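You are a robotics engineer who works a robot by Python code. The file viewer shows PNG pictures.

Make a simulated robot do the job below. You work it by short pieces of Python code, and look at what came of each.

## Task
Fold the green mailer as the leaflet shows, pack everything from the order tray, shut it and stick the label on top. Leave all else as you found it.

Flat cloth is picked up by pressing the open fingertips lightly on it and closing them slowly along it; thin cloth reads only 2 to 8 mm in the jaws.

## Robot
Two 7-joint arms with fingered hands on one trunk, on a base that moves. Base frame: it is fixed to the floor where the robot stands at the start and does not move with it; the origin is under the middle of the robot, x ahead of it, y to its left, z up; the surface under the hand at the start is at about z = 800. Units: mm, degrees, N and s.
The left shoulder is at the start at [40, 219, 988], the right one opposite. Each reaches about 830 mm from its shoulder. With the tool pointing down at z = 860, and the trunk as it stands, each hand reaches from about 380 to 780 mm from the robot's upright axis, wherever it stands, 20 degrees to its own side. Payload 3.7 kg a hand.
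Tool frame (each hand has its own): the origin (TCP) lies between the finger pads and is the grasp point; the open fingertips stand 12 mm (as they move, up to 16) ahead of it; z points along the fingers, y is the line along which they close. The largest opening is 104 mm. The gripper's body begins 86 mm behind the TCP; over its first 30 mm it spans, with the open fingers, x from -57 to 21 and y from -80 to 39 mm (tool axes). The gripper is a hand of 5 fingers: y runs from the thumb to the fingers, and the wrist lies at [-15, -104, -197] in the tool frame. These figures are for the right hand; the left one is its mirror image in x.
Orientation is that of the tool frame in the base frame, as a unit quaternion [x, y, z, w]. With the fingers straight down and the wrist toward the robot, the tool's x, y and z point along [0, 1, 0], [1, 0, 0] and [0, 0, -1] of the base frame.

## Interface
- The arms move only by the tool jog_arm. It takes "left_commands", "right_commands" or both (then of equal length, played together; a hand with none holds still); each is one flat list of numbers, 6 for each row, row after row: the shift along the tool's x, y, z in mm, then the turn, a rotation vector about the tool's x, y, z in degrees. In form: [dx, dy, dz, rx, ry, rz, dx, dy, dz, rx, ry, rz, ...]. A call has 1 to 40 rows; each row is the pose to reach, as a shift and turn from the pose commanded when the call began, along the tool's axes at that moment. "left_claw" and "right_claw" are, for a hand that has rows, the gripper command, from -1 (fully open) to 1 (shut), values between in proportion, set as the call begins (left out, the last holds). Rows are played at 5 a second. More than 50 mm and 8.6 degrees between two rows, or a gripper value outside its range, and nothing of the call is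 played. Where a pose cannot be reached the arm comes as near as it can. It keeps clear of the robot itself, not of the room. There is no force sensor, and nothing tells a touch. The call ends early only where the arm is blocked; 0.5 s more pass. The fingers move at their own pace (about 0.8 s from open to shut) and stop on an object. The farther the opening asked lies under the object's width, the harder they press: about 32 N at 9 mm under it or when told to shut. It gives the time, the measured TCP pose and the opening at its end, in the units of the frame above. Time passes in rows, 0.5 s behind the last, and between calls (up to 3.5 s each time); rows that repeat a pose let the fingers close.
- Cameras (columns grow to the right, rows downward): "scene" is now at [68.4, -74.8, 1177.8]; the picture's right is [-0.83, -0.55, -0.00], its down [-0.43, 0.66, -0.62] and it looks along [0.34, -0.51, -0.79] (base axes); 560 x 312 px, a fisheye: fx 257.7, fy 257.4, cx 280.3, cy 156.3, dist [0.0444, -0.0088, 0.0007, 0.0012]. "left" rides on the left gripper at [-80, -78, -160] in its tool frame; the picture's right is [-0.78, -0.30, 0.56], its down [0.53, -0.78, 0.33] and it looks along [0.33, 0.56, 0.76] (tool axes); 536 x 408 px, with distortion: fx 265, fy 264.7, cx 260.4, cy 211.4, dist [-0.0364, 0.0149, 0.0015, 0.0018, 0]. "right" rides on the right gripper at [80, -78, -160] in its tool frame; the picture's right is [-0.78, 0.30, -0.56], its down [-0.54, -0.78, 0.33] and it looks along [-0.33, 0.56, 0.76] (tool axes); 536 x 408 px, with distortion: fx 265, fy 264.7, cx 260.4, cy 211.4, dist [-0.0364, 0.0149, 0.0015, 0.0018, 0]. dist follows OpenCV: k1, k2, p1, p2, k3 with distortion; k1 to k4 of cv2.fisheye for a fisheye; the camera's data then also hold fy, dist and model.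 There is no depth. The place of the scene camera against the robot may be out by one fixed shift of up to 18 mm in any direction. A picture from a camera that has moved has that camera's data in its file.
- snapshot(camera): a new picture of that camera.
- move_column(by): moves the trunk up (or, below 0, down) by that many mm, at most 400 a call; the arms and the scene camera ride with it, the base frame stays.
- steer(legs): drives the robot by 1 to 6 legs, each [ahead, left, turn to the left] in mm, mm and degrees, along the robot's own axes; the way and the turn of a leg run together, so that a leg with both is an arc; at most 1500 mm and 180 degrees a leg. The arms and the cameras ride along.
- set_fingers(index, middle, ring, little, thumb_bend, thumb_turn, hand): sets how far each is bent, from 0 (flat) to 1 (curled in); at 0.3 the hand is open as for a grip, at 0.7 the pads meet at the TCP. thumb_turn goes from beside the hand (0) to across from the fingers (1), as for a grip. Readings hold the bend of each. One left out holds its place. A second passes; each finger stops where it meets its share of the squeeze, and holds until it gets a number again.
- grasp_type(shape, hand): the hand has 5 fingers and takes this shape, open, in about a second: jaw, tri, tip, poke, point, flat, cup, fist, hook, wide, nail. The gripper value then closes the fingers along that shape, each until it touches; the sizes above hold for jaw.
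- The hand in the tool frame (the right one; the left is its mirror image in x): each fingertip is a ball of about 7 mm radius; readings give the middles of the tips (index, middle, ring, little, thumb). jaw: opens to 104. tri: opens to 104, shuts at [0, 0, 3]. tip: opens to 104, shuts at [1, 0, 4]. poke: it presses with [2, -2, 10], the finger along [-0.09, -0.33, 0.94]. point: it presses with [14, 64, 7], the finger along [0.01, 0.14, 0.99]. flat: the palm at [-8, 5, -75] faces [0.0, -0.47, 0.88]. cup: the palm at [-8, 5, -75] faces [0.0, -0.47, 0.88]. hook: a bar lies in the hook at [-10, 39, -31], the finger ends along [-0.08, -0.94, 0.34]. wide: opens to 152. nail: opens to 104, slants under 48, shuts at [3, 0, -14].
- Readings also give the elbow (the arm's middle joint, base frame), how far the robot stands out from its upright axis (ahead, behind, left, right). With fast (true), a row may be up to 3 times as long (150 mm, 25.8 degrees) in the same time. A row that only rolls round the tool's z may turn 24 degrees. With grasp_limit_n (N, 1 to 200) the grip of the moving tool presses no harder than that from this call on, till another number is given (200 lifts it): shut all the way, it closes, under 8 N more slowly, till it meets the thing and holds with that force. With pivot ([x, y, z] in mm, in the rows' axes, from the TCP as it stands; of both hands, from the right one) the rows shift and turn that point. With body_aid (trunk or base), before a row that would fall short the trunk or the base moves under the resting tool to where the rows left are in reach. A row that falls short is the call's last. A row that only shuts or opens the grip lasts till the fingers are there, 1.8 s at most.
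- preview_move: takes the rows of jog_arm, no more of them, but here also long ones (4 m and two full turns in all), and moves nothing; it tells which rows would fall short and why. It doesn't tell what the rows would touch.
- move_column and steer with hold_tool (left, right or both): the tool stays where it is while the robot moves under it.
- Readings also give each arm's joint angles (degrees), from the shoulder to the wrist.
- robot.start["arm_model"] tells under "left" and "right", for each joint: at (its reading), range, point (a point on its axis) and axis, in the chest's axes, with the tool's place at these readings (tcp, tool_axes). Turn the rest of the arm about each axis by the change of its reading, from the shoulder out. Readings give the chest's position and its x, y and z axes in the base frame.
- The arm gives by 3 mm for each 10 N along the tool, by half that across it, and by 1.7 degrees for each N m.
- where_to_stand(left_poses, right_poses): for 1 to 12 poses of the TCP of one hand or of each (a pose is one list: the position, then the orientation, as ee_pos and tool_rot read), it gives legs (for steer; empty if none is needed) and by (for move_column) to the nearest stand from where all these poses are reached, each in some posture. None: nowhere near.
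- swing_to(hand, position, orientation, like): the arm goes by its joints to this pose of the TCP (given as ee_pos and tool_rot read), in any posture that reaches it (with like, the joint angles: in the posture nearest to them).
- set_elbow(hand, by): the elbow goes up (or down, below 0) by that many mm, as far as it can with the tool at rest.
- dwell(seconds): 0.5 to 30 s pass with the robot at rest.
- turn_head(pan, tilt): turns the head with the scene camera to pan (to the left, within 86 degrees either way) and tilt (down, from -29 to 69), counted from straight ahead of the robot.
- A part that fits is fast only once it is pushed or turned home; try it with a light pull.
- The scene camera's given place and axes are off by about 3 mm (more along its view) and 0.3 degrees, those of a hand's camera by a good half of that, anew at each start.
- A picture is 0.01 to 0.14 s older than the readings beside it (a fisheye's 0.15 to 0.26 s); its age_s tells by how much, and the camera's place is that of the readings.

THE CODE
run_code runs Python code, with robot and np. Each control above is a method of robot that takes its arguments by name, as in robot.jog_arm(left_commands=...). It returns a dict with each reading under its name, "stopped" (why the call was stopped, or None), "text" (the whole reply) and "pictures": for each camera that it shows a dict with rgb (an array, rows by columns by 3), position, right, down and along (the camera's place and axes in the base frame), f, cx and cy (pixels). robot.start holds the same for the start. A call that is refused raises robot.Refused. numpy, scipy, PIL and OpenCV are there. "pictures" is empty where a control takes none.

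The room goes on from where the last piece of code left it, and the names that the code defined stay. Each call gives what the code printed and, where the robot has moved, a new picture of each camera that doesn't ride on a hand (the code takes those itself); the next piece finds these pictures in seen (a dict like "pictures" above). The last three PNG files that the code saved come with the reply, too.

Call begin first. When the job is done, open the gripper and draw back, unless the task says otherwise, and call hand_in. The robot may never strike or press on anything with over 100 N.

Request:
begin()

```text
The code runs in /workdir/runs/start0.
t: 0.0
left_ee_pos: [422.0, -58.5, 984.7]
left_tool_rot: [0.707, 0.707, 0.001, -0.001]
left_width: 103.4
left_shape: jaw
left_bend: [0.3, 0.3, 0.3, 0.3, 0.3, 0.97]
left_fingertips: [[-6.2, 58.3, 3.4], [11.4, 58.8, 4.2], [28.6, 60.2, 0.1], [43.5, 56.6, -19.1], [0.4, -58.9, 1.1]]
left_joint angles: [101.6, 3.9, -64.4, 98.8, 66.0, -115.2, 83.7]
left_elbow: [349.8, 223.3, 1060.5]
right_ee_pos: [398.9, -451.1, 1021.4]
right_tool_rot: [0.707, 0.707, 0.001, -0.001]
right_width: 103.4
right_shape: jaw
right_bend: [0.3, 0.3, 0.3, 0.3, 0.3, 0.97]
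right_fingertips: [[5.9, 58.7, 3.3], [-10.8, 59.0, 3.7], [-27.9, 59.4, -0.2], [-42.3, 57.3, -18.7], [0.3, -57.6, 1.6]]
right_joint angles: [13.3, 108.5, 15.3, 100.4, 105.1, -77.9, 15.0]
right_elbow: [33.9, -518.4, 1093.9]
trunk travel left (down, up): [-225.0, 246.0]
robot x, y, heading: [0.5, 1.3, -0.1]
stands out: [498.0, 428.0, 285.0, 589.0]
chest position: [1.7, -1.6, 987.7]
chest axes: [[1.0, 0.0, -0.0006], [0.0, 1.0, 0.0023], [0.0006, -0.0023, 1.0]]
head pan, tilt: [-56.5, 51.9]
at 0 s; pictures: scene
```

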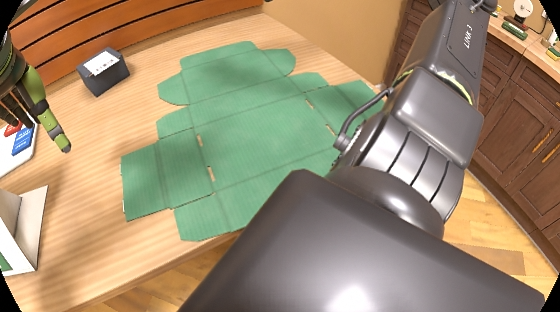

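```python
import numpy as np, cv2, json
from PIL import Image
from scipy.spatial.transform import Rotation as R
s=robot.start
for k,v in s.items():
    if k not in('pictures','text'): print(k,v)
print({k:v for k,v in s['pictures']['scene'].items() if k!='rgb'})
def save(p,name,scale=2):
    im=Image.fromarray(p['rgb'] if isinstance(p,dict) else p)
    im=im.resize((int(im.width*scale),int(im.height*scale)),Image.LANCZOS); im.save(name)
l=robot.snapshot(camera='left'); r=robot.snapshot(camera='right')
print(l.keys(), l['text'])
save(l['pictures']['left'],'l.png'); save(r['pictures']['right'],'r.png'); save(s['pictures']['scene'],'s.png')
print({k:v for k,v in l['pictures']['left'].items() if k!='rgb'})
```

```text
stopped None
t 0.0
left_ee_pos [422.0, -58.5, 984.7]
left_tool_rot [0.707, 0.707, 0.001, -0.001]
left_width 103.4
left_shape jaw
left_bend [0.3, 0.3, 0.3, 0.3, 0.3, 0.97]
left_fingertips [[-6.2, 58.3, 3.4], [11.4, 58.8, 4.2], [28.6, 60.2, 0.1], [43.5, 56.6, -19.1], [0.4, -58.9, 1.1]]
left_joint angles [101.6, 3.9, -64.4, 98.8, 66.0, -115.2, 83.7]
left_elbow [349.8, 223.3, 1060.5]
right_ee_pos [398.9, -451.1, 1021.4]
right_tool_rot [0.707, 0.707, 0.001, -0.001]
right_width 103.4
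right_shape jaw
right_bend [0.3, 0.3, 0.3, 0.3, 0.3, 0.97]
right_fingertips [[5.9, 58.7, 3.3], [-10.8, 59.0, 3.7], [-27.9, 59.4, -0.2], [-42.3, 57.3, -18.7], [0.3, -57.6, 1.6]]
right_joint angles [13.3, 108.5, 15.3, 100.4, 105.1, -77.9, 15.0]
right_elbow [33.9, -518.4, 1093.9]
trunk travel left (down, up) [-225.0, 246.0]
robot x, y, heading [0.5, 1.3, -0.1]
stands out [498.0, 428.0, 285.0, 589.0]
chest position [1.7, -1.6, 987.7]
chest axes [[1.0, 0.0, -0.0006], [0.0, 1.0, 0.0023], [0.0006, -0.0023, 1.0]]
head pan, tilt [-56.5, 51.9]
arm_model {'left': {'at': [101.57, 3.87, -64.35, 98.84, 66.04, -115.18, 83.74], 'range': [[-66.0, 170.0], [-23.0, 147.0], [-147.0, 147.0], [2.0, 144.0], [-164.0, 164.0], [-115.0, 115.0], [-172.0, 172.0]], 'point': [[39.4, 152.9, 0.3], [39.4, 221.4, 0.1], [132.4, 227.9, 19.2], [348.8, 225.0, 72.5], [351.5, 139.4, 115.5], [316.2, -39.4, 195.6], [349.3, -39.6, 151.7]], 'axis': [[0.0, -1.0, 0.0023], [-0.2011, 0.0023, 0.9796], [-0.9773, -0.0679, -0.2005], [0.2099, -0.4339, -0.8762], [0.1773, 0.8982, -0.4023], [-0.7934, -0.1113, -0.5984], [-0.6024, 0.0028, 0.7982]], 'slides': [False, False, False, False, False, False, False], 'tcp': [420.7, -55.1, -1.5], 'tool_axes': [[-0.0002, 1.0, -0.0037], [1.0, 0.0002, 0.0007], [0.0007, -0.0037, -1.0]]}, 'right': {'at': [13.27, 108.45, 15.27, 100.43, 105.13, -77.93, 14.99], 'range': [[-66.0, 170.0], [-23.0, 147.0], [-147.0, 147.0], [2.0, 144.0], [-164.0, 164.0], [-115.0, 115.0], [-172.0, 172.0]], 'point': [[39.4, -148.3, 1.0], [39.4, -216.9, 1.1], [32.5, -307.1, 30.6], [33.9, -515.8, 108.8], [118.1, -510.3, 154.2], [293.3, -459.6, 234.0], [326.5, -459.8, 190.1]], 'axis': [[0.0, -1.0, 0.0023], [-0.9732, -0.0005, -0.2301], [-0.0728, -0.9479, 0.3102], [-0.4668, 0.3073, 0.8293], [0.88, 0.2546, 0.401], [0.2067, -0.9653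, 0.1594], [0.6023, -0.0028, -0.7983]], 'slides': [False, False, False, False, False, False, False], 'tcp': [397.9, -445.3, 36.8], 'tool_axes': [[-0.0002, 1.0, -0.0037], [1.0, 0.0002, 0.0006], [0.0006, -0.0037, -1.0]]}}
{'position': array([  68.4,  -74.8, 1177.8]), 'right': array([-8.340e-01, -5.517e-01, -7.000e-04]), 'down': array([-0.4344,  0.6575, -0.6156]), 'along': array([ 0.3402, -0.5131, -0.788 ]), 'f': 257.7, 'cx': 280.3, 'cy': 156.3, 'fy': 257.4, 'dist': array([ 0.0444, -0.0088,  0.0007,  0.0012]), 'model': 'fisheye', 'age_s': 0.225}
dict_keys(['stopped', 'text', 'taken', 'pictures']) taken
{'position': array([ 346. , -138.7, 1144.1]), 'right': array([-0.2948, -0.776 , -0.5576]), 'down': array([-0.7776,  0.534 , -0.332 ]), 'along': array([ 0.5554,  0.3357, -0.7608]), 'f': 265.0, 'cx': 260.4, 'cy': 211.4, 'fy': 264.7, 'dist': array([-0.0364,  0.0149,  0.0015,  0.0018,  0.    ]), 'model': 'radial', 'age_s': 0.018}
at 0 s; pictures: l.png, r.png, s.png
```

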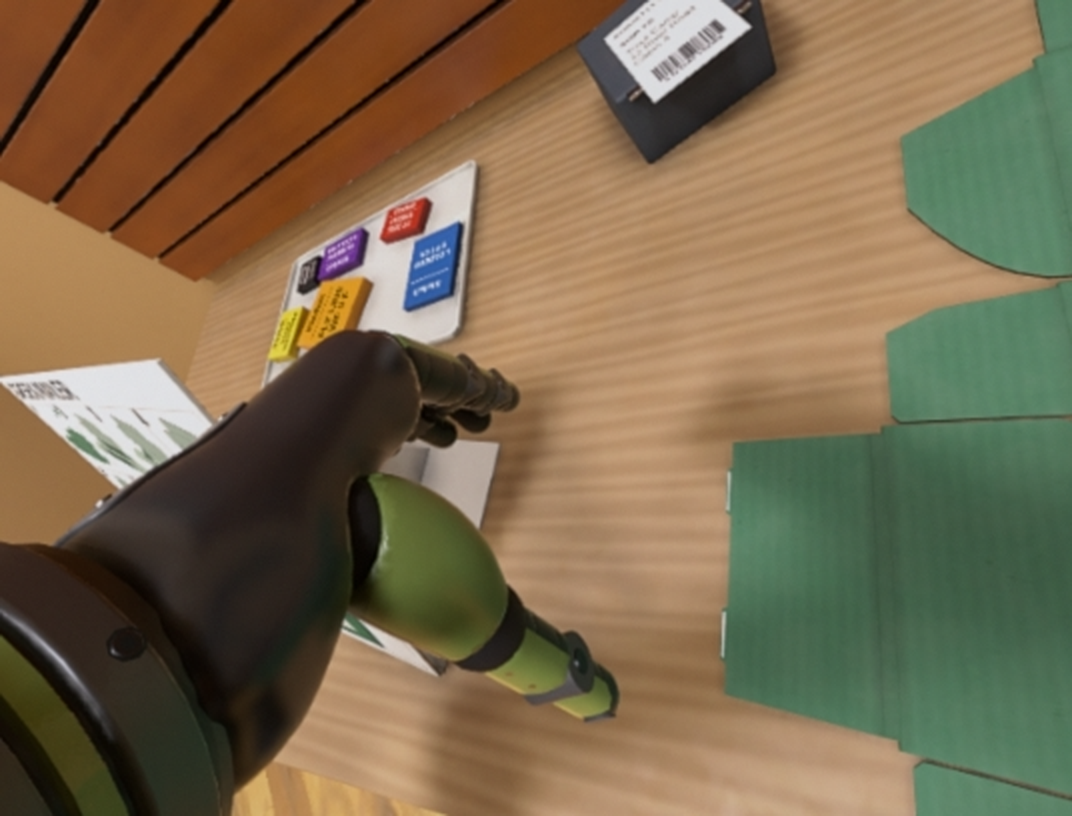

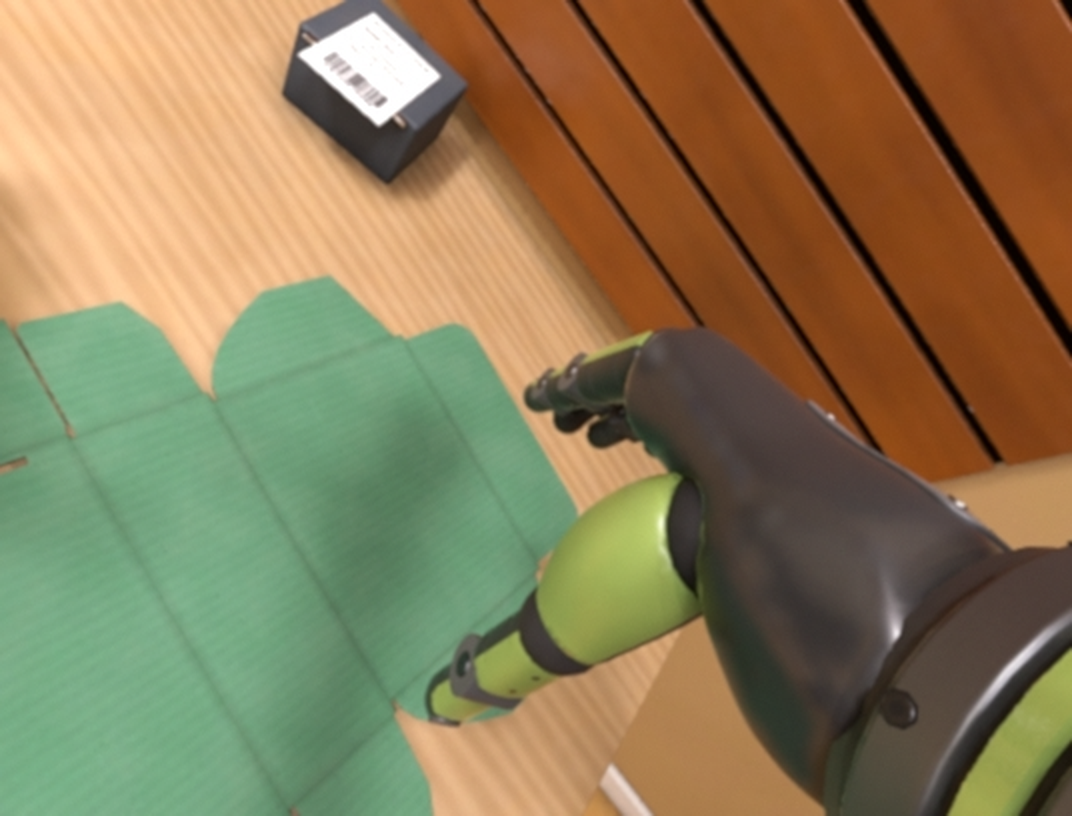

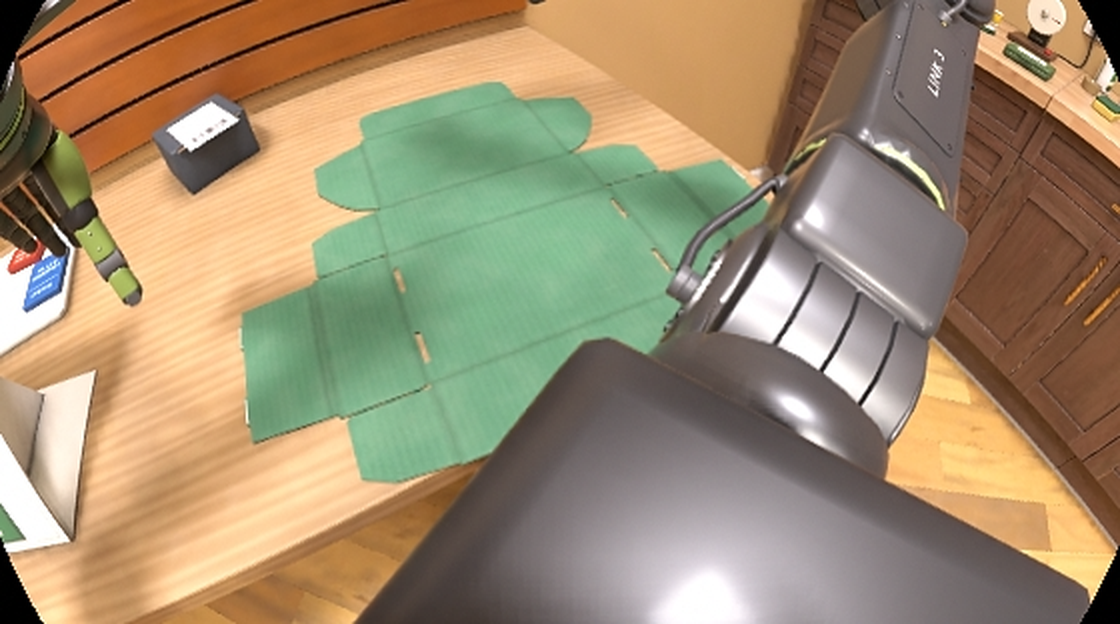

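```python
a=robot.turn_head(pan=0,tilt=45); save(a['pictures']['scene'],'a.png')
b=robot.turn_head(pan=35,tilt=35); save(b['pictures']['scene'],'b.png')
c=robot.turn_head(pan=-25,tilt=45); save(c['pictures']['scene'],'c.png')
print(c['text'])
```

```text
Traceback (most recent call last):
  File "code2", line 2, in <module>
    a=robot.turn_head(pan=0,tilt=45); save(a['pictures']['scene'],'a.png')
                                           ~~~~~~~~~~~~~^^^^^^^^^
KeyError: 'scene'
at 2 s; pictures: scene
```

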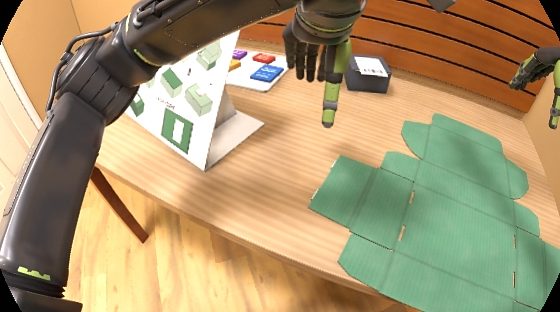

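```python
def snap(c): return robot.snapshot(camera=c)['pictures'][c]
def KM(p): return np.array([[p['f'],0,p['cx']],[0,p.get('fy',p['f']),p['cy']],[0,0,1.]])
def RM(p): return np.array([p['right'],p['down'],p['along']],float)
def proj(p,P):
    P=np.asarray(P,float).reshape(-1,3); C=(P-p['position'])@RM(p).T
    d=p['dist']
    if p['model']=='fisheye':
        r=np.hypot(C[:,0],C[:,1])+1e-9; th=np.arctan2(r,C[:,2])
        td=th*(1+d[0]*th**2+d[1]*th**4+d[2]*th**6+d[3]*th**8)
        x=td*C[:,0]/r; y=td*C[:,1]/r
        bad=th>1.5
    else:
        z=np.where(C[:,2]>1,C[:,2],1); a=C[:,0]/z; b=C[:,1]/z; r2=a*a+b*b
        k=1+d[0]*r2+d[1]*r2*r2+d[4]*r2**3
        x=a*k+2*d[2]*a*b+d[3]*(r2+2*a*a); y=b*k+d[2]*(r2+2*b*b)+2*d[3]*a*b
        bad=(C[:,2]<=1)|(r2>4)
    uv=np.stack([p['f']*x+p['cx'],p['fy']*y+p['cy']],1); uv[bad]=-1e4
    return uv
def ray(p,u,v):
    pt=np.array([[[u,v]]],float)
    if p['model']=='fisheye': n=cv2.fisheye.undistortPoints(pt,KM(p),np.array(p['dist'],float))[0,0]
    else: n=cv2.undistortPointsIter(pt,KM(p),np.array(p['dist'],float),None,None,(3,50,1e-8))[0,0]
    d=np.array([n[0],n[1],1.])@RM(p); return d/np.linalg.norm(d)
def hit(p,u,v,z=800):
    d=ray(p,u,v); o=np.array(p['position'],float); return o+d*(z-o[2])/d[2]
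def tri(obs):
    A=np.zeros((3,3));b=np.zeros(3)
    for p,u,v in obs:
        d=ray(p,u,v);M=np.eye(3)-np.outer(d,d);A+=M;b+=M@p['position']
    X=np.linalg.solve(A,b)
    return X,[float(np.linalg.norm(np.cross(X-p['position'],ray(p,u,v)))) for p,u,v in obs]
def ortho(p,x0,x1,y0,y1,z=800,s=1.0,grid=50,T=None):
    # picture: up = +x, right = -y ; T: optional (origin, R) frame
    H=int((x1-x0)*s);W=int((y1-y0)*s)
    X,Y=np.meshgrid(x1-np.arange(H)/s,y1-np.arange(W)/s,indexing='ij')
    P=np.stack([X,Y,np.full_like(X,z)],-1).reshape(-1,3)
    if T is not None: P=P@T[1].T+T[0]
    uv=proj(p,P).reshape(H,W,2).astype(np.float32)
    im=cv2.remap(p['rgb'],uv[...,0],uv[...,1],cv2.INTER_CUBIC)
    if grid:
        ov=im.copy()
        for x in np.arange(np.ceil(x0/grid)*grid,x1,grid):
            r=int(round((x1-x)*s)); cv2.line(ov,(0,r),(W,r),(0,0,255),1)
        for y in np.arange(np.ceil(y0/grid)*grid,y1,grid):
            c=int(round((y1-y)*s)); cv2.line(ov,(c,0),(c,H),(0,0,255),1)
        im=cv2.addWeighted(im,0.75,ov,0.25,0)
        for x in np.arange(np.ceil(x0/grid)*grid,x1,grid):
            r=int(round((x1-x)*s)); cv2.putText(im,str(int(x)),(2,r-2),0,0.4,(255,0,0),1)
        for y in np.arange(np.ceil(y0/grid)*grid,y1,grid):
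            c=int(round((y1-y)*s)); cv2.putText(im,str(int(y)),(c+2,12),0,0.4,(255,0,0),1)
    return im
p0=seen['scene']; S0=s['pictures']['scene']; L0=l['pictures']['left']; R0=r['pictures']['right']
save(ortho(S0,-100,900,-900,300),'a.png',1)
save(ortho(p0,-100,900,-700,600),'b.png',1)
save(p0,'c.png',2)
# triangulate slot etc
print(tri([(S0,241/2,314/2),(L0,734/2,443/2)]))
print(tri([(S0,253/2,442/2),(L0,727/2,693/2)]))
print(tri([(S0,194/2,194/2),(L0,650/2,163/2),(R0,284/2,93/2)]))
print(tri([(S0,316/2,168/2),(L0,901/2,138/2),(R0,330/2,276/2)]))
```

```text
(array([ 472.01443926, -127.37335875,  833.22331061]), [2.089546878372607, 2.0895468783725963])
(array([356.69567099, -54.63212318, 823.93135321]), [1.1846402088946453, 1.1846402088947006])
(array([ 742.49730473, -200.7062145 ,  815.19593397]), [7.850115557668564, 8.684262269610423, 5.304325338861607])
(array([ 606.27057225, -325.13642506,  815.07734593]), [8.947160514881283, 10.070793753702045, 5.722891810647271])
at 2 s; pictures: a.png, b.png, c.png
```

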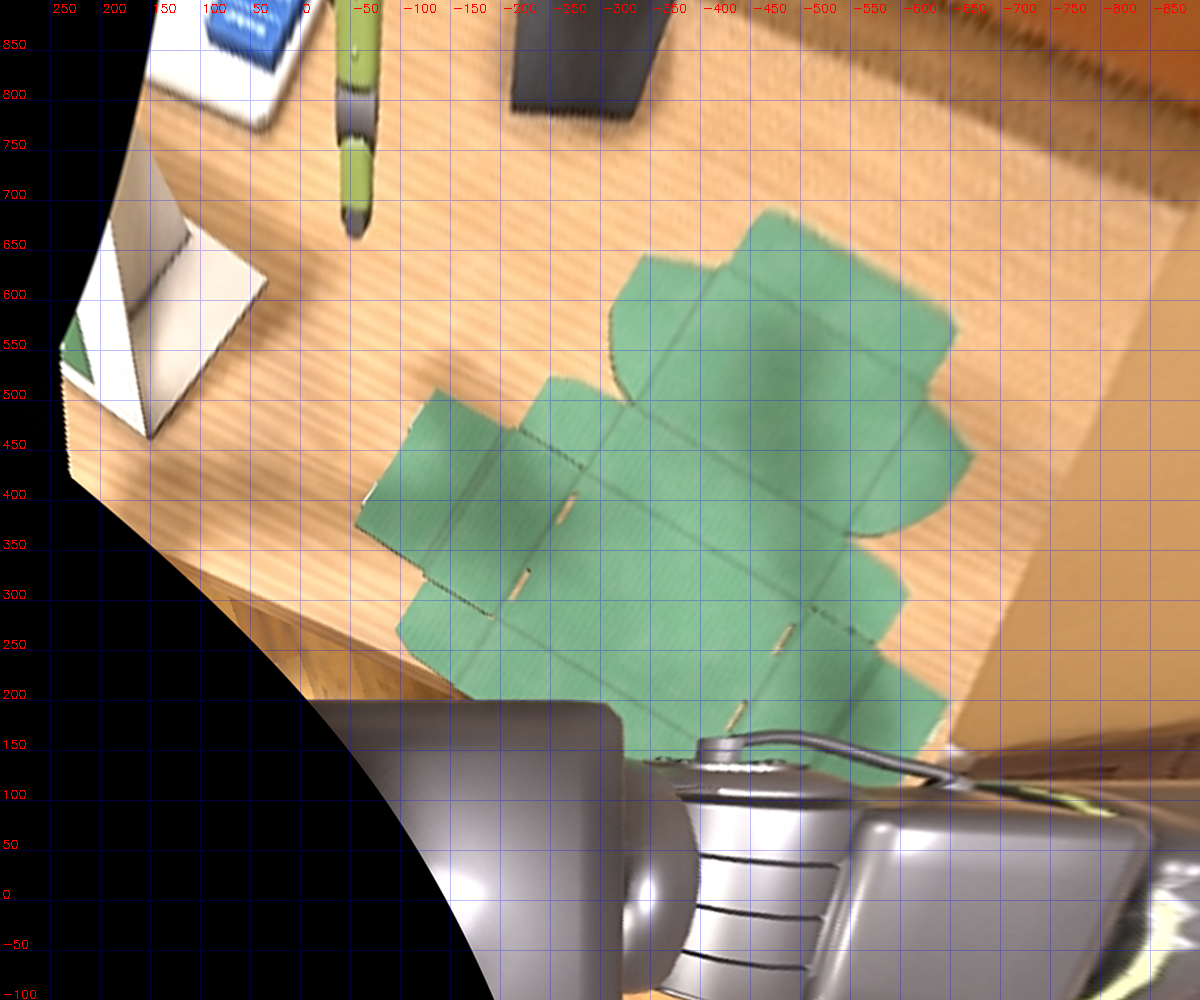

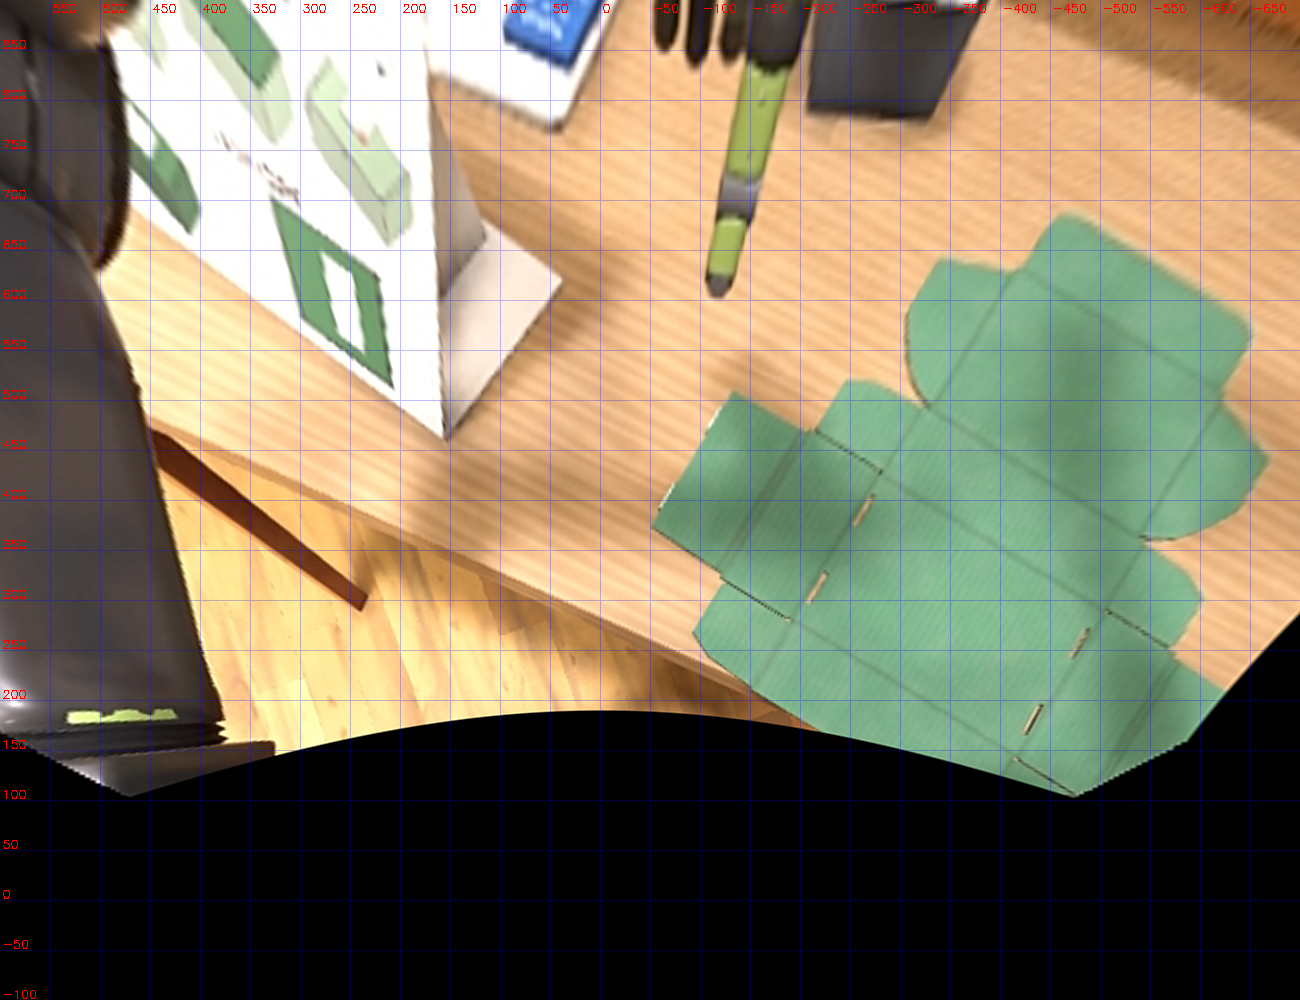

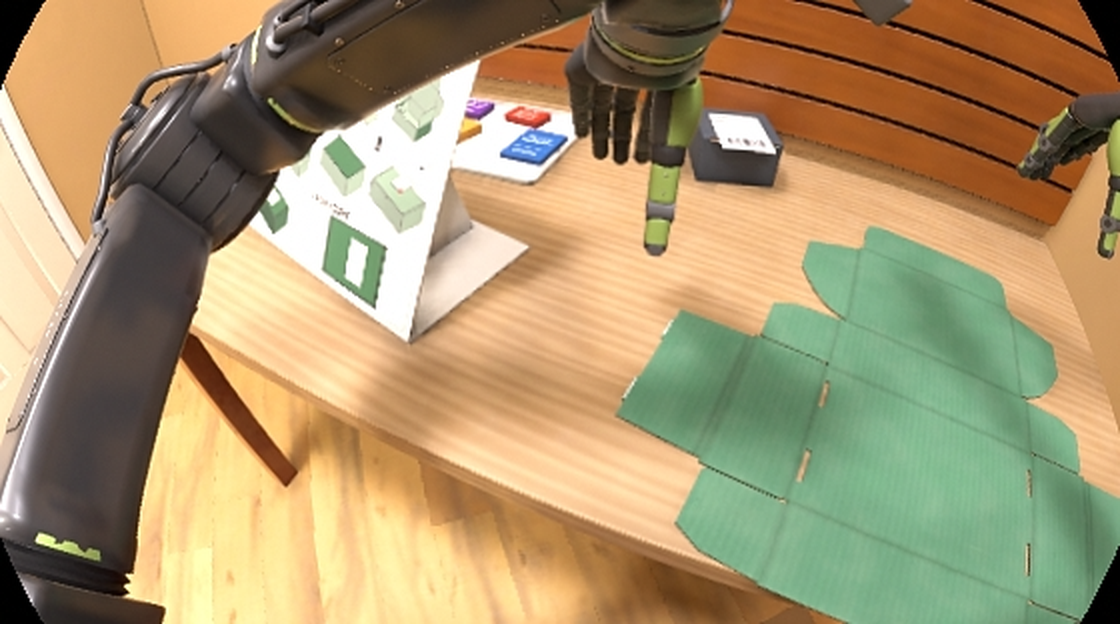

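```python
st=robot.move_column(by=150)
print(st['text'])
ims=[]
for pan,tilt in[(86,45),(25,35),(-86,45)]:
    st=robot.turn_head(pan=pan,tilt=tilt); p=snap('scene'); ims.append(p)
save(ims[0],'a.png');save(ims[1],'b.png');save(ims[2],'c.png')
```

```text
t: 4.0
left_ee_pos: [422.7, -60.7, 1134.2]
left_tool_rot: [0.707, 0.707, 0.0, -0.001]
left_width: 103.4
left_shape: jaw
left_bend: [0.3, 0.3, 0.3, 0.3, 0.3, 0.97]
left_fingertips: [[-6.2, 58.3, 3.4], [11.4, 58.8, 4.2], [28.6, 60.2, 0.1], [43.5, 56.6, -19.1], [0.4, -58.9, 1.1]]
left_joint angles: [101.5, 3.9, -64.4, 98.9, 66.0, -115.2, 83.7]
left_elbow: [349.0, 221.5, 1212.5]
right_ee_pos: [401.3, -450.7, 1169.8]
right_tool_rot: [0.707, 0.707, 0.0, -0.002]
right_width: 103.4
right_shape: jaw
right_bend: [0.3, 0.3, 0.3, 0.3, 0.3, 0.97]
right_fingertips: [[5.9, 58.7, 3.3], [-10.8, 59.0, 3.7], [-27.9, 59.4, -0.2], [-42.3, 57.3, -18.7], [0.3, -57.6, 1.6]]
right_joint angles: [13.3, 108.4, 15.3, 100.5, 105.1, -78.0, 15.1]
right_elbow: [32.4, -520.6, 1241.2]
trunk travel left (down, up): [-375.0, 96.0]
robot x, y, heading: [0.5, 1.3, -0.1]
stands out: [499.0, 360.0, 284.0, 590.0]
chest position: [1.8, -2.7, 1138.0]
chest axes: [[1.0, 0.0, -0.0014], [0.0, 1.0, 0.0024], [0.0014, -0.0024, 1.0]]
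head pan, tilt: [0.0, 45.0]
at 10 s; pictures: scene, a.png, b.png, c.png
```

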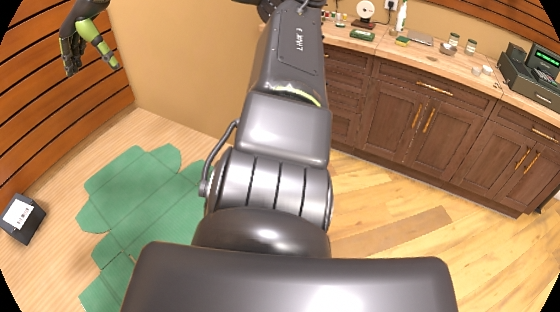

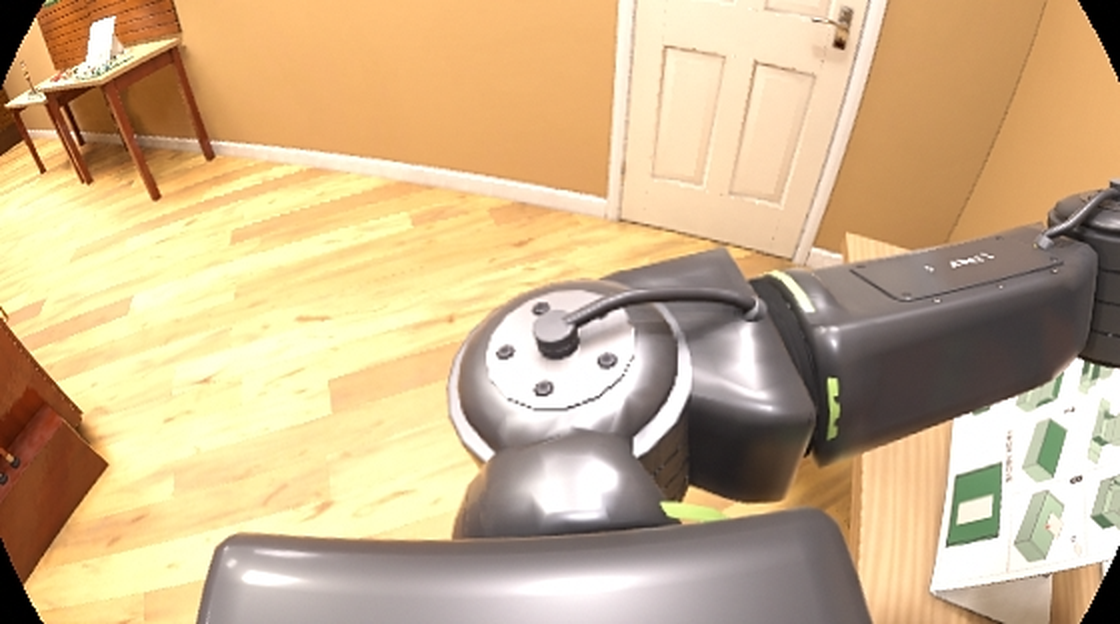

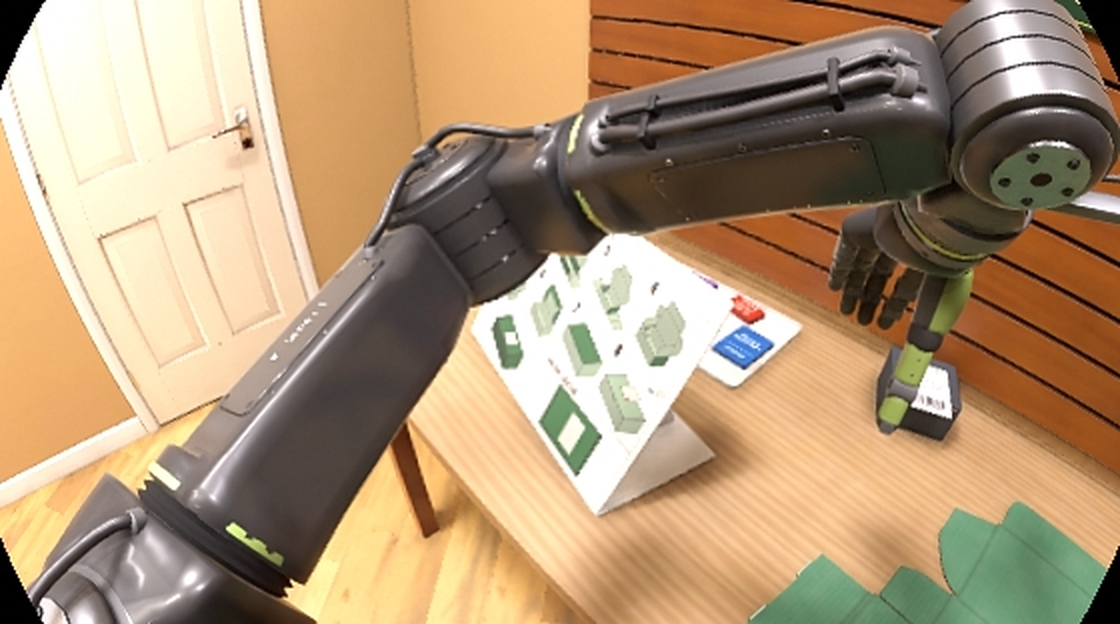

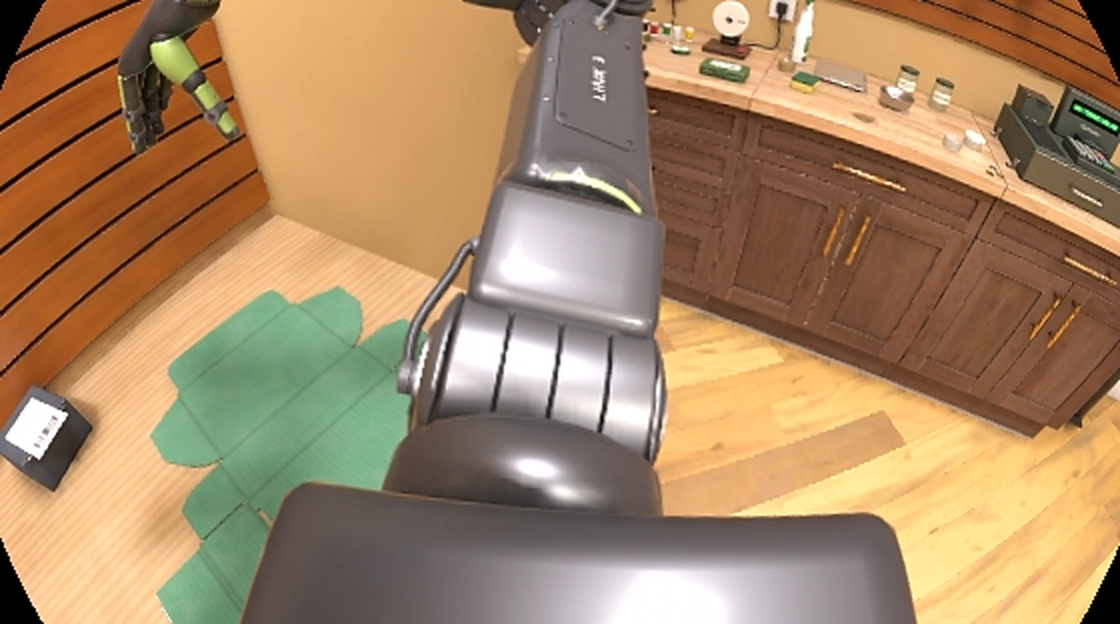

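```python
st=robot.steer(legs=[[-300,100,0]])
st=robot.turn_head(pan=0,tilt=35)
print(st['text'])
AM=s['arm_model']
def fk(h,q):
    m=AM[h]; T=np.eye(4); pts=[]
    for i in range(7):
        a=np.array(m['axis'][i]);a=a/np.linalg.norm(a);p=np.array(m['point'][i])
        pts.append(T[:3,:3]@p+T[:3,3])
        Ri=R.from_rotvec(a*np.radians(q[i]-m['at'][i])).as_matrix()
        Ti=np.eye(4);Ti[:3,:3]=Ri;Ti[:3,3]=p-Ri@p
        T=T@Ti
    return T[:3,:3]@np.array(m['tcp'])+T[:3,3], T[:3,:3]@np.array(m['tool_axes']).T, np.array(pts)
for h in('left','right'):
    print(fk(h,[0,0,0,0,0,0,0]))
    print(fk(h,[0,0,0,90,0,0,0])[:2])
```

```text
t: 14.7
left_ee_pos: [123.8, 40.9, 1134.3]
left_tool_rot: [0.707, 0.707, 0.0, -0.001]
left_width: 103.4
left_shape: jaw
left_bend: [0.3, 0.3, 0.3, 0.3, 0.3, 0.97]
left_fingertips: [[-6.2, 58.3, 3.4], [11.4, 58.8, 4.2], [28.6, 60.2, 0.1], [43.5, 56.6, -19.1], [0.4, -58.9, 1.1]]
left_joint angles: [101.6, 3.9, -64.3, 98.9, 66.1, -115.3, 83.7]
left_elbow: [51.6, 324.0, 1212.3]
right_ee_pos: [100.0, -350.4, 1170.6]
right_tool_rot: [0.707, 0.707, 0.0, -0.002]
right_width: 103.4
right_shape: jaw
right_bend: [0.3, 0.3, 0.3, 0.3, 0.3, 0.97]
right_fingertips: [[5.9, 58.7, 3.3], [-10.8, 59.0, 3.7], [-27.9, 59.4, -0.2], [-42.3, 57.3, -18.7], [0.3, -57.6, 1.6]]
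right_joint angles: [13.2, 108.5, 15.3, 100.4, 105.2, -78.0, 15.0]
right_elbow: [-264.4, -419.6, 1246.8]
trunk travel left (down, up): [-375.0, 97.0]
robot x, y, heading: [-297.7, 99.0, -0.1]
stands out: [499.0, 360.0, 284.0, 590.0]
chest position: [-297.3, 98.1, 1137.6]
chest axes: [[1.0, 0.0003, -0.0012], [-0.0003, 1.0, 0.0023], [0.0012, -0.0023, 1.0]]
head pan, tilt: [-0.1, 35.0]
(array([   4.49540334,  204.45785689, -830.07618558]), array([[-1.22876408e-04,  7.98966569e-01, -6.01380566e-01],
       [ 1.00000369e+00, -1.41691050e-03, -2.08349259e-03],
       [-2.51507272e-03, -6.01374213e-01, -7.98968869e-01]]), array([[ 3.94000000e+01,  1.52900000e+02,  3.00000000e-01],
       [ 3.93584127e+01,  2.21400117e+02,  1.50963714e-01],
       [ 3.94327807e+01,  2.21214523e+02, -9.50121595e+01],
       [ 5.95748940e+01,  2.20711932e+02, -3.16985813e+02],
       [ 3.95417800e+01,  2.20459432e+02, -4.10699529e+02],
       [ 3.96556151e+01,  2.19991741e+02, -6.09775666e+02],
       [ 3.97302541e+01,  2.19825362e+02, -6.64755905e+02]]))
(array([ 572.70191731,  205.52865064, -372.02944995]), array([[ 1.73691937e-04,  6.01375882e-01,  7.98971557e-01],
       [ 1.00000374e+00,  1.88593847e-03, -1.63902689e-03],
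       [-2.49446634e-03,  7.98964343e-01, -6.01378370e-01]]))
(array([   4.57983159, -203.92739313, -829.24495398]), array([[-6.31130159e-05,  7.99048091e-01, -6.01272143e-01],
       [ 1.00000418e+00, -1.34524429e-03, -1.88989569e-03],
       [-2.31754393e-03, -6.01265946e-01, -7.99050867e-01]]), array([[  39.4       , -148.3       ,    1.        ],
       [  39.38673721, -216.89999645,    1.10154276],
       [  39.46857021, -217.09854103,  -94.05019859],
       [  59.57073794, -217.69039755, -316.01515655],
       [  39.59530668, -217.95025953, -409.72729353],
       [  39.68170081, -218.40837267, -608.80856504],
       [  39.76709018, -218.59472866, -663.84898637]]))
(array([ 572.76562731, -202.81053272, -371.0409704 ]), array([[-1.09045819e-04,  6.01267442e-01,  7.99053099e-01],
       [ 1.00000398e+00,  1.98018911e-03, -1.35538487e-03],
       [-2.39892590e-03,  7.99045645e-01, -6.01270619e-01]]))
at 15 s; pictures: scene
```

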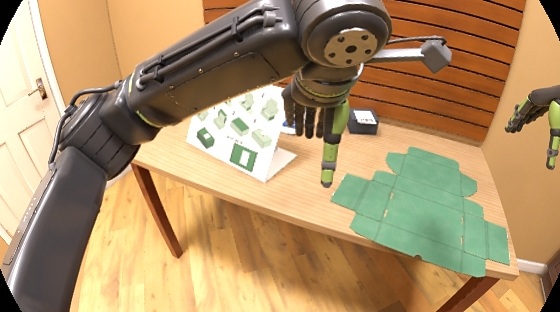

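```python
from scipy.optimize import least_squares
from scipy.spatial.transform import Slerp
def chest():
    return np.array(st['chest position']),np.array(st['chest axes']).T
def meas(h): return np.array(st[h+'_ee_pos'],float),R.from_quat(st[h+'_tool_rot']).as_matrix()
CMD={}
def sync(h=None):
    for k in([h] if h else['left','right']): CMD[k]=meas(k)
def ik(h,P,Rt,q0=None,ch=None,w=0.02,margin=4):
    c,C=ch or chest(); Pc=C.T@(np.array(P,float)-c); Rc=C.T@Rt
    rg=np.array(AM[h]['range']); lo=rg[:,0]+margin;hi=rg[:,1]-margin
    q0=np.clip(np.array(st[h+'_joint angles'] if q0 is None else q0,float),lo+.1,hi-.1)
    def f(q):
        p,r_,_=fk(h,q); 
        U,_,V=np.linalg.svd(Rc.T@r_)
        return np.r_[p-Pc,np.degrees(R.from_matrix(U@V).as_rotvec())*3,w*(q-q0)]
    o=least_squares(f,q0,bounds=(lo,hi),max_nfev=60)
    return o.x,float(np.linalg.norm(o.fun[:6]))
def Rz(a): return R.from_euler('z',a,degrees=True).as_matrix()
def Ry(a): return R.from_euler('y',a,degrees=True).as_matrix()
def Rx(a): return R.from_euler('x',a,degrees=True).as_matrix()
RD=np.array([[0,1,0],[1,0,0],[0,0,-1.]]).T
def quat(M): return R.from_matrix(M).as_quat().tolist()
def swing(h,P,M,like=None):
    global st
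    kw=dict(hand=h,position=[float(x) for x in P],orientation=quat(M))
    if like is not None: kw['like']=[float(x) for x in like]
    st=robot.swing_to(**kw); 
    if st['stopped']: print('STOP',st['stopped'])
    sync(h); return st
def show():
    for h in('left','right'): print(h,st[h+'_ee_pos'],st[h+'_tool_rot'],'w',st[h+'_width'],'q',st[h+'_joint angles'],'elb',st[h+'_elbow'])
    print('t',st['t'],'base',st['robot x, y, heading'],'chest',st['chest position'],'stopped',st['stopped'])
c,C=chest()
for h,sg in(('left',1),('right',-1)):
    P=c+C@np.array([400,sg*330,-100]); M=C@Ry(-30)@RD
    q,e=ik(h,P,M,q0=[0,30,0,110,0,0,0]); print(h,q.round(),e,fk(h,q)[2][3])
```

```text
left [ -4.  59.  31. 140.  56. -74.  29.] 23.60304164680217 [  45.54259555  498.0178137  -156.14715015]
right [-20.  67.  40. 140.  56. -63.  35.] 21.802803402657272 [  15.49023455 -514.20313608 -108.48473913]
at 15 s; pictures: none, as the robot has not moved
```

```python
def iks(h,P,M,ch=None,n=12,seed=0):
    rng=np.random.default_rng(seed); rg=np.array(AM[h]['range']); out=[]
    for i in range(n):
        q0=rng.uniform(rg[:,0]*0.7,rg[:,1]*0.7)
        q,e=ik(h,P,M,q0=q0,ch=ch,w=0.005)
        if e<1: out.append(q)
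    return out
for h,sg in(('left',1),('right',-1)):
    P=c+C@np.array([520,sg*380,-130]); M=C@Ry(-35)@RD
    for q in iks(h,P,M): print(h,q.round(),fk(h,q)[2][3].round())
```

```text
left [  10.   48.   12.  122. -142.   60. -162.] [  95.  458. -204.]
left [ 112.  -19.  119.  122.  -27.  -86. -119.] [326. 135. 108.]
left [-15. 108.  -1. 122.   2. -31. 106.] [ 84. 524.  87.]
left [-19.  97.   9. 122.  15. -33.  84.] [ 71. 536.  31.]
left [ 16.  30.  20. 122.  35. -72.   1.] [ 134.  386. -254.]
left [   4.   75.   -0.  122. -148.   42. -131.] [ 65. 528. -81.]
left [  70.   89.  -75.  122. -158.   35. -109.] [ 66. 538.  -5.]
left [  38.   88.  -43.  122. -157.   36. -111.] [ 66. 538. -10.]
left [ 18.  26.  22. 122.  34. -74.  -3.] [ 145.  368. -261.]
left [ 31.  88. -36. 122.  23. -36.  69.] [ 66. 538. -12.]
left [-16. 102.   2. 122.   9. -32.  94.] [ 76. 532.  58.]
right [   9.   47.   13.  121. -142.   59. -163.] [  93. -454. -203.]
right [ 110.  -19.  116.  121.  -26.  -87. -117.] [ 329. -130.   98.]
right [-15. 107.  -3. 121.   1. -30. 107.] [  82. -519.   88.]
right [-17.  96.   7. 121.  16. -32.  82.] [  68. -532.   28.]
right [ 18.  26.  23. 121.  35. -74.  -4.] [ 144. -364. -260.]
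right [   4.   67.    5.  121. -144.   46. -142.] [  67. -509. -120.]
right [  69.   89.  -75.  121. -158.   34. -109.] [  64. -534.   -2.]
right [  38.   89.  -43.  121. -157.   34. -110.] [  64. -534.   -6.]
right [ 19.  25.  23. 121.  35. -75.  -5.] [ 147. -359. -262.]
right [ 31.  89. -37. 121.  23. -34.  70.] [  64. -534.   -7.]
right [-14. 100.   2. 121.  10. -31.  91.] [  73. -529.   52.]
at 15 s; pictures: none, as the robot has not moved
```

```python
QREST=[4,75,0,122,32,-42,50]
for h,sg in(('left',1),('right',-1)):
    P=c+C@np.array([520,sg*380,-20]); M=C@Ry(-35)@RD
    q,e=ik(h,P,M,q0=QREST); print(q.round(),e)
    swing(h,P,M,like=q)
show()
```

```text
[ 33.  75.  -7. 120.  51. -58.  37.] 0.02009600535016212
[ 31.  76.  -6. 119.  52. -56.  37.] 0.019917714333626248
left [223.1, 477.8, 1116.9] [0.674, 0.676, 0.212, 0.21] w 103.9 q [-1.3, 105.8, 8.6, 119.3, 48.1, -34.5, 64.5] elb [-239.9, 624.2, 1221.4]
right [225.0, -281.7, 1114.8] [0.676, 0.674, 0.209, 0.211] w 103.9 q [36.7, 78.5, -13.1, 118.8, 52.5, -55.3, 38.4] elb [-204.2, -427.3, 1092.1]
t 21.2 base [-297.8, 99.1, -0.1] chest [-299.2, 99.1, 1132.7] stopped None
at 21 s; pictures: scene
```

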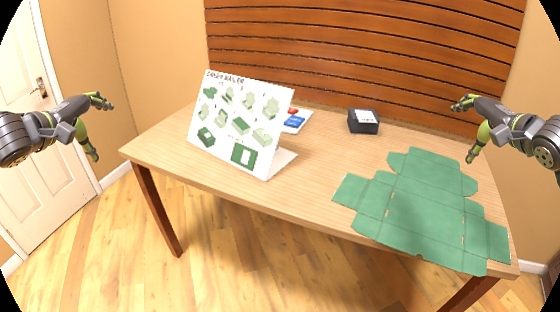

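```python
def goto(x,y,hd,**kw):
    global st
    bx,by,bh=st['robot x, y, heading']
    d=Rz(-bh)[:2,:2]@np.array([x-bx,y-by]); dh=(hd-bh+180)%360-180
    legs=[]
    if np.linalg.norm(d)>2: legs.append([float(d[0]),float(d[1]),0])
    if abs(dh)>0.3: legs.append([0,0,float(dh)])
    if legs: st=robot.steer(legs=legs,**kw)
    sync(); print('base',st['robot x, y, heading'],st['stopped'])
goto(-50,700,-37)
st=robot.turn_head(pan=0,tilt=30)
p=snap('scene'); save(p,'a.png',2.5)
show()
```

```text
base [-51.7, 700.7, -36.6] None
left [594.1, 690.5, 1117.1] [0.853, 0.429, 0.135, 0.266] w 103.9 q [-1.3, 105.8, 8.6, 119.3, 48.1, -34.5, 64.5] elb [311.3, 1085.7, 1220.6]
right [139.7, 82.0, 1115.3] [0.853, 0.427, 0.136, 0.268] w 103.9 q [35.8, 79.1, -12.5, 118.9, 52.5, -54.4, 39.1] elb [-292.7, 219.6, 1092.1]
t 27.6 base [-51.7, 700.7, -36.6] chest [-51.1, 700.9, 1132.6] stopped None
at 28 s; pictures: scene, a.png
```

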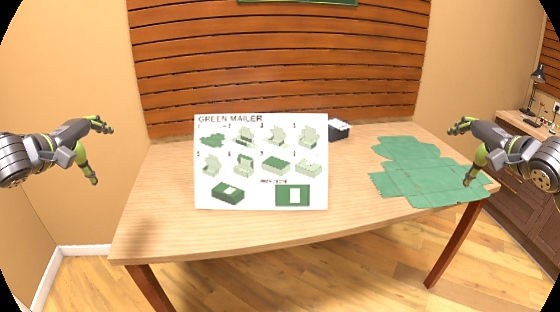

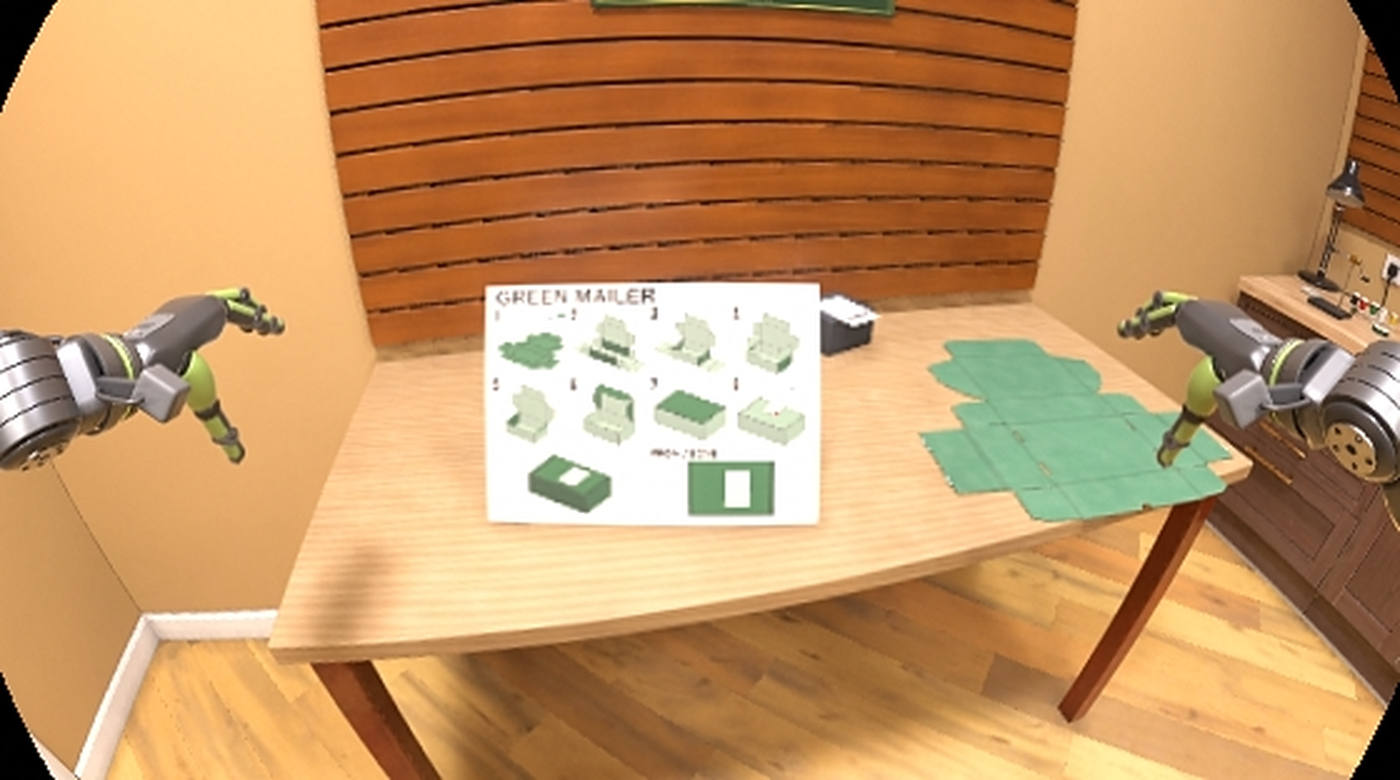

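```python
st=robot.steer(legs=[[300,35,0]])
st=robot.move_column(by=-130)
st=robot.turn_head(pan=0,tilt=36); sync()
p=snap('scene'); save(p['rgb'][0:312,100:460],'a.png',4)
show()
```

```text
left [854.9, 540.4, 987.3] [0.853, 0.429, 0.135, 0.266] w 103.9 q [-1.3, 105.8, 8.5, 119.3, 47.9, -34.4, 64.6] elb [575.3, 932.3, 1096.5]
right [399.1, -68.0, 987.0] [0.853, 0.426, 0.136, 0.268] w 103.9 q [35.3, 79.0, -12.0, 118.9, 52.5, -54.5, 39.0] elb [-33.2, 67.9, 965.6]
t 33.4 base [207.3, 547.3, -36.8] chest [209.6, 550.1, 1004.0] stopped None
at 33 s; pictures: scene, a.png
```

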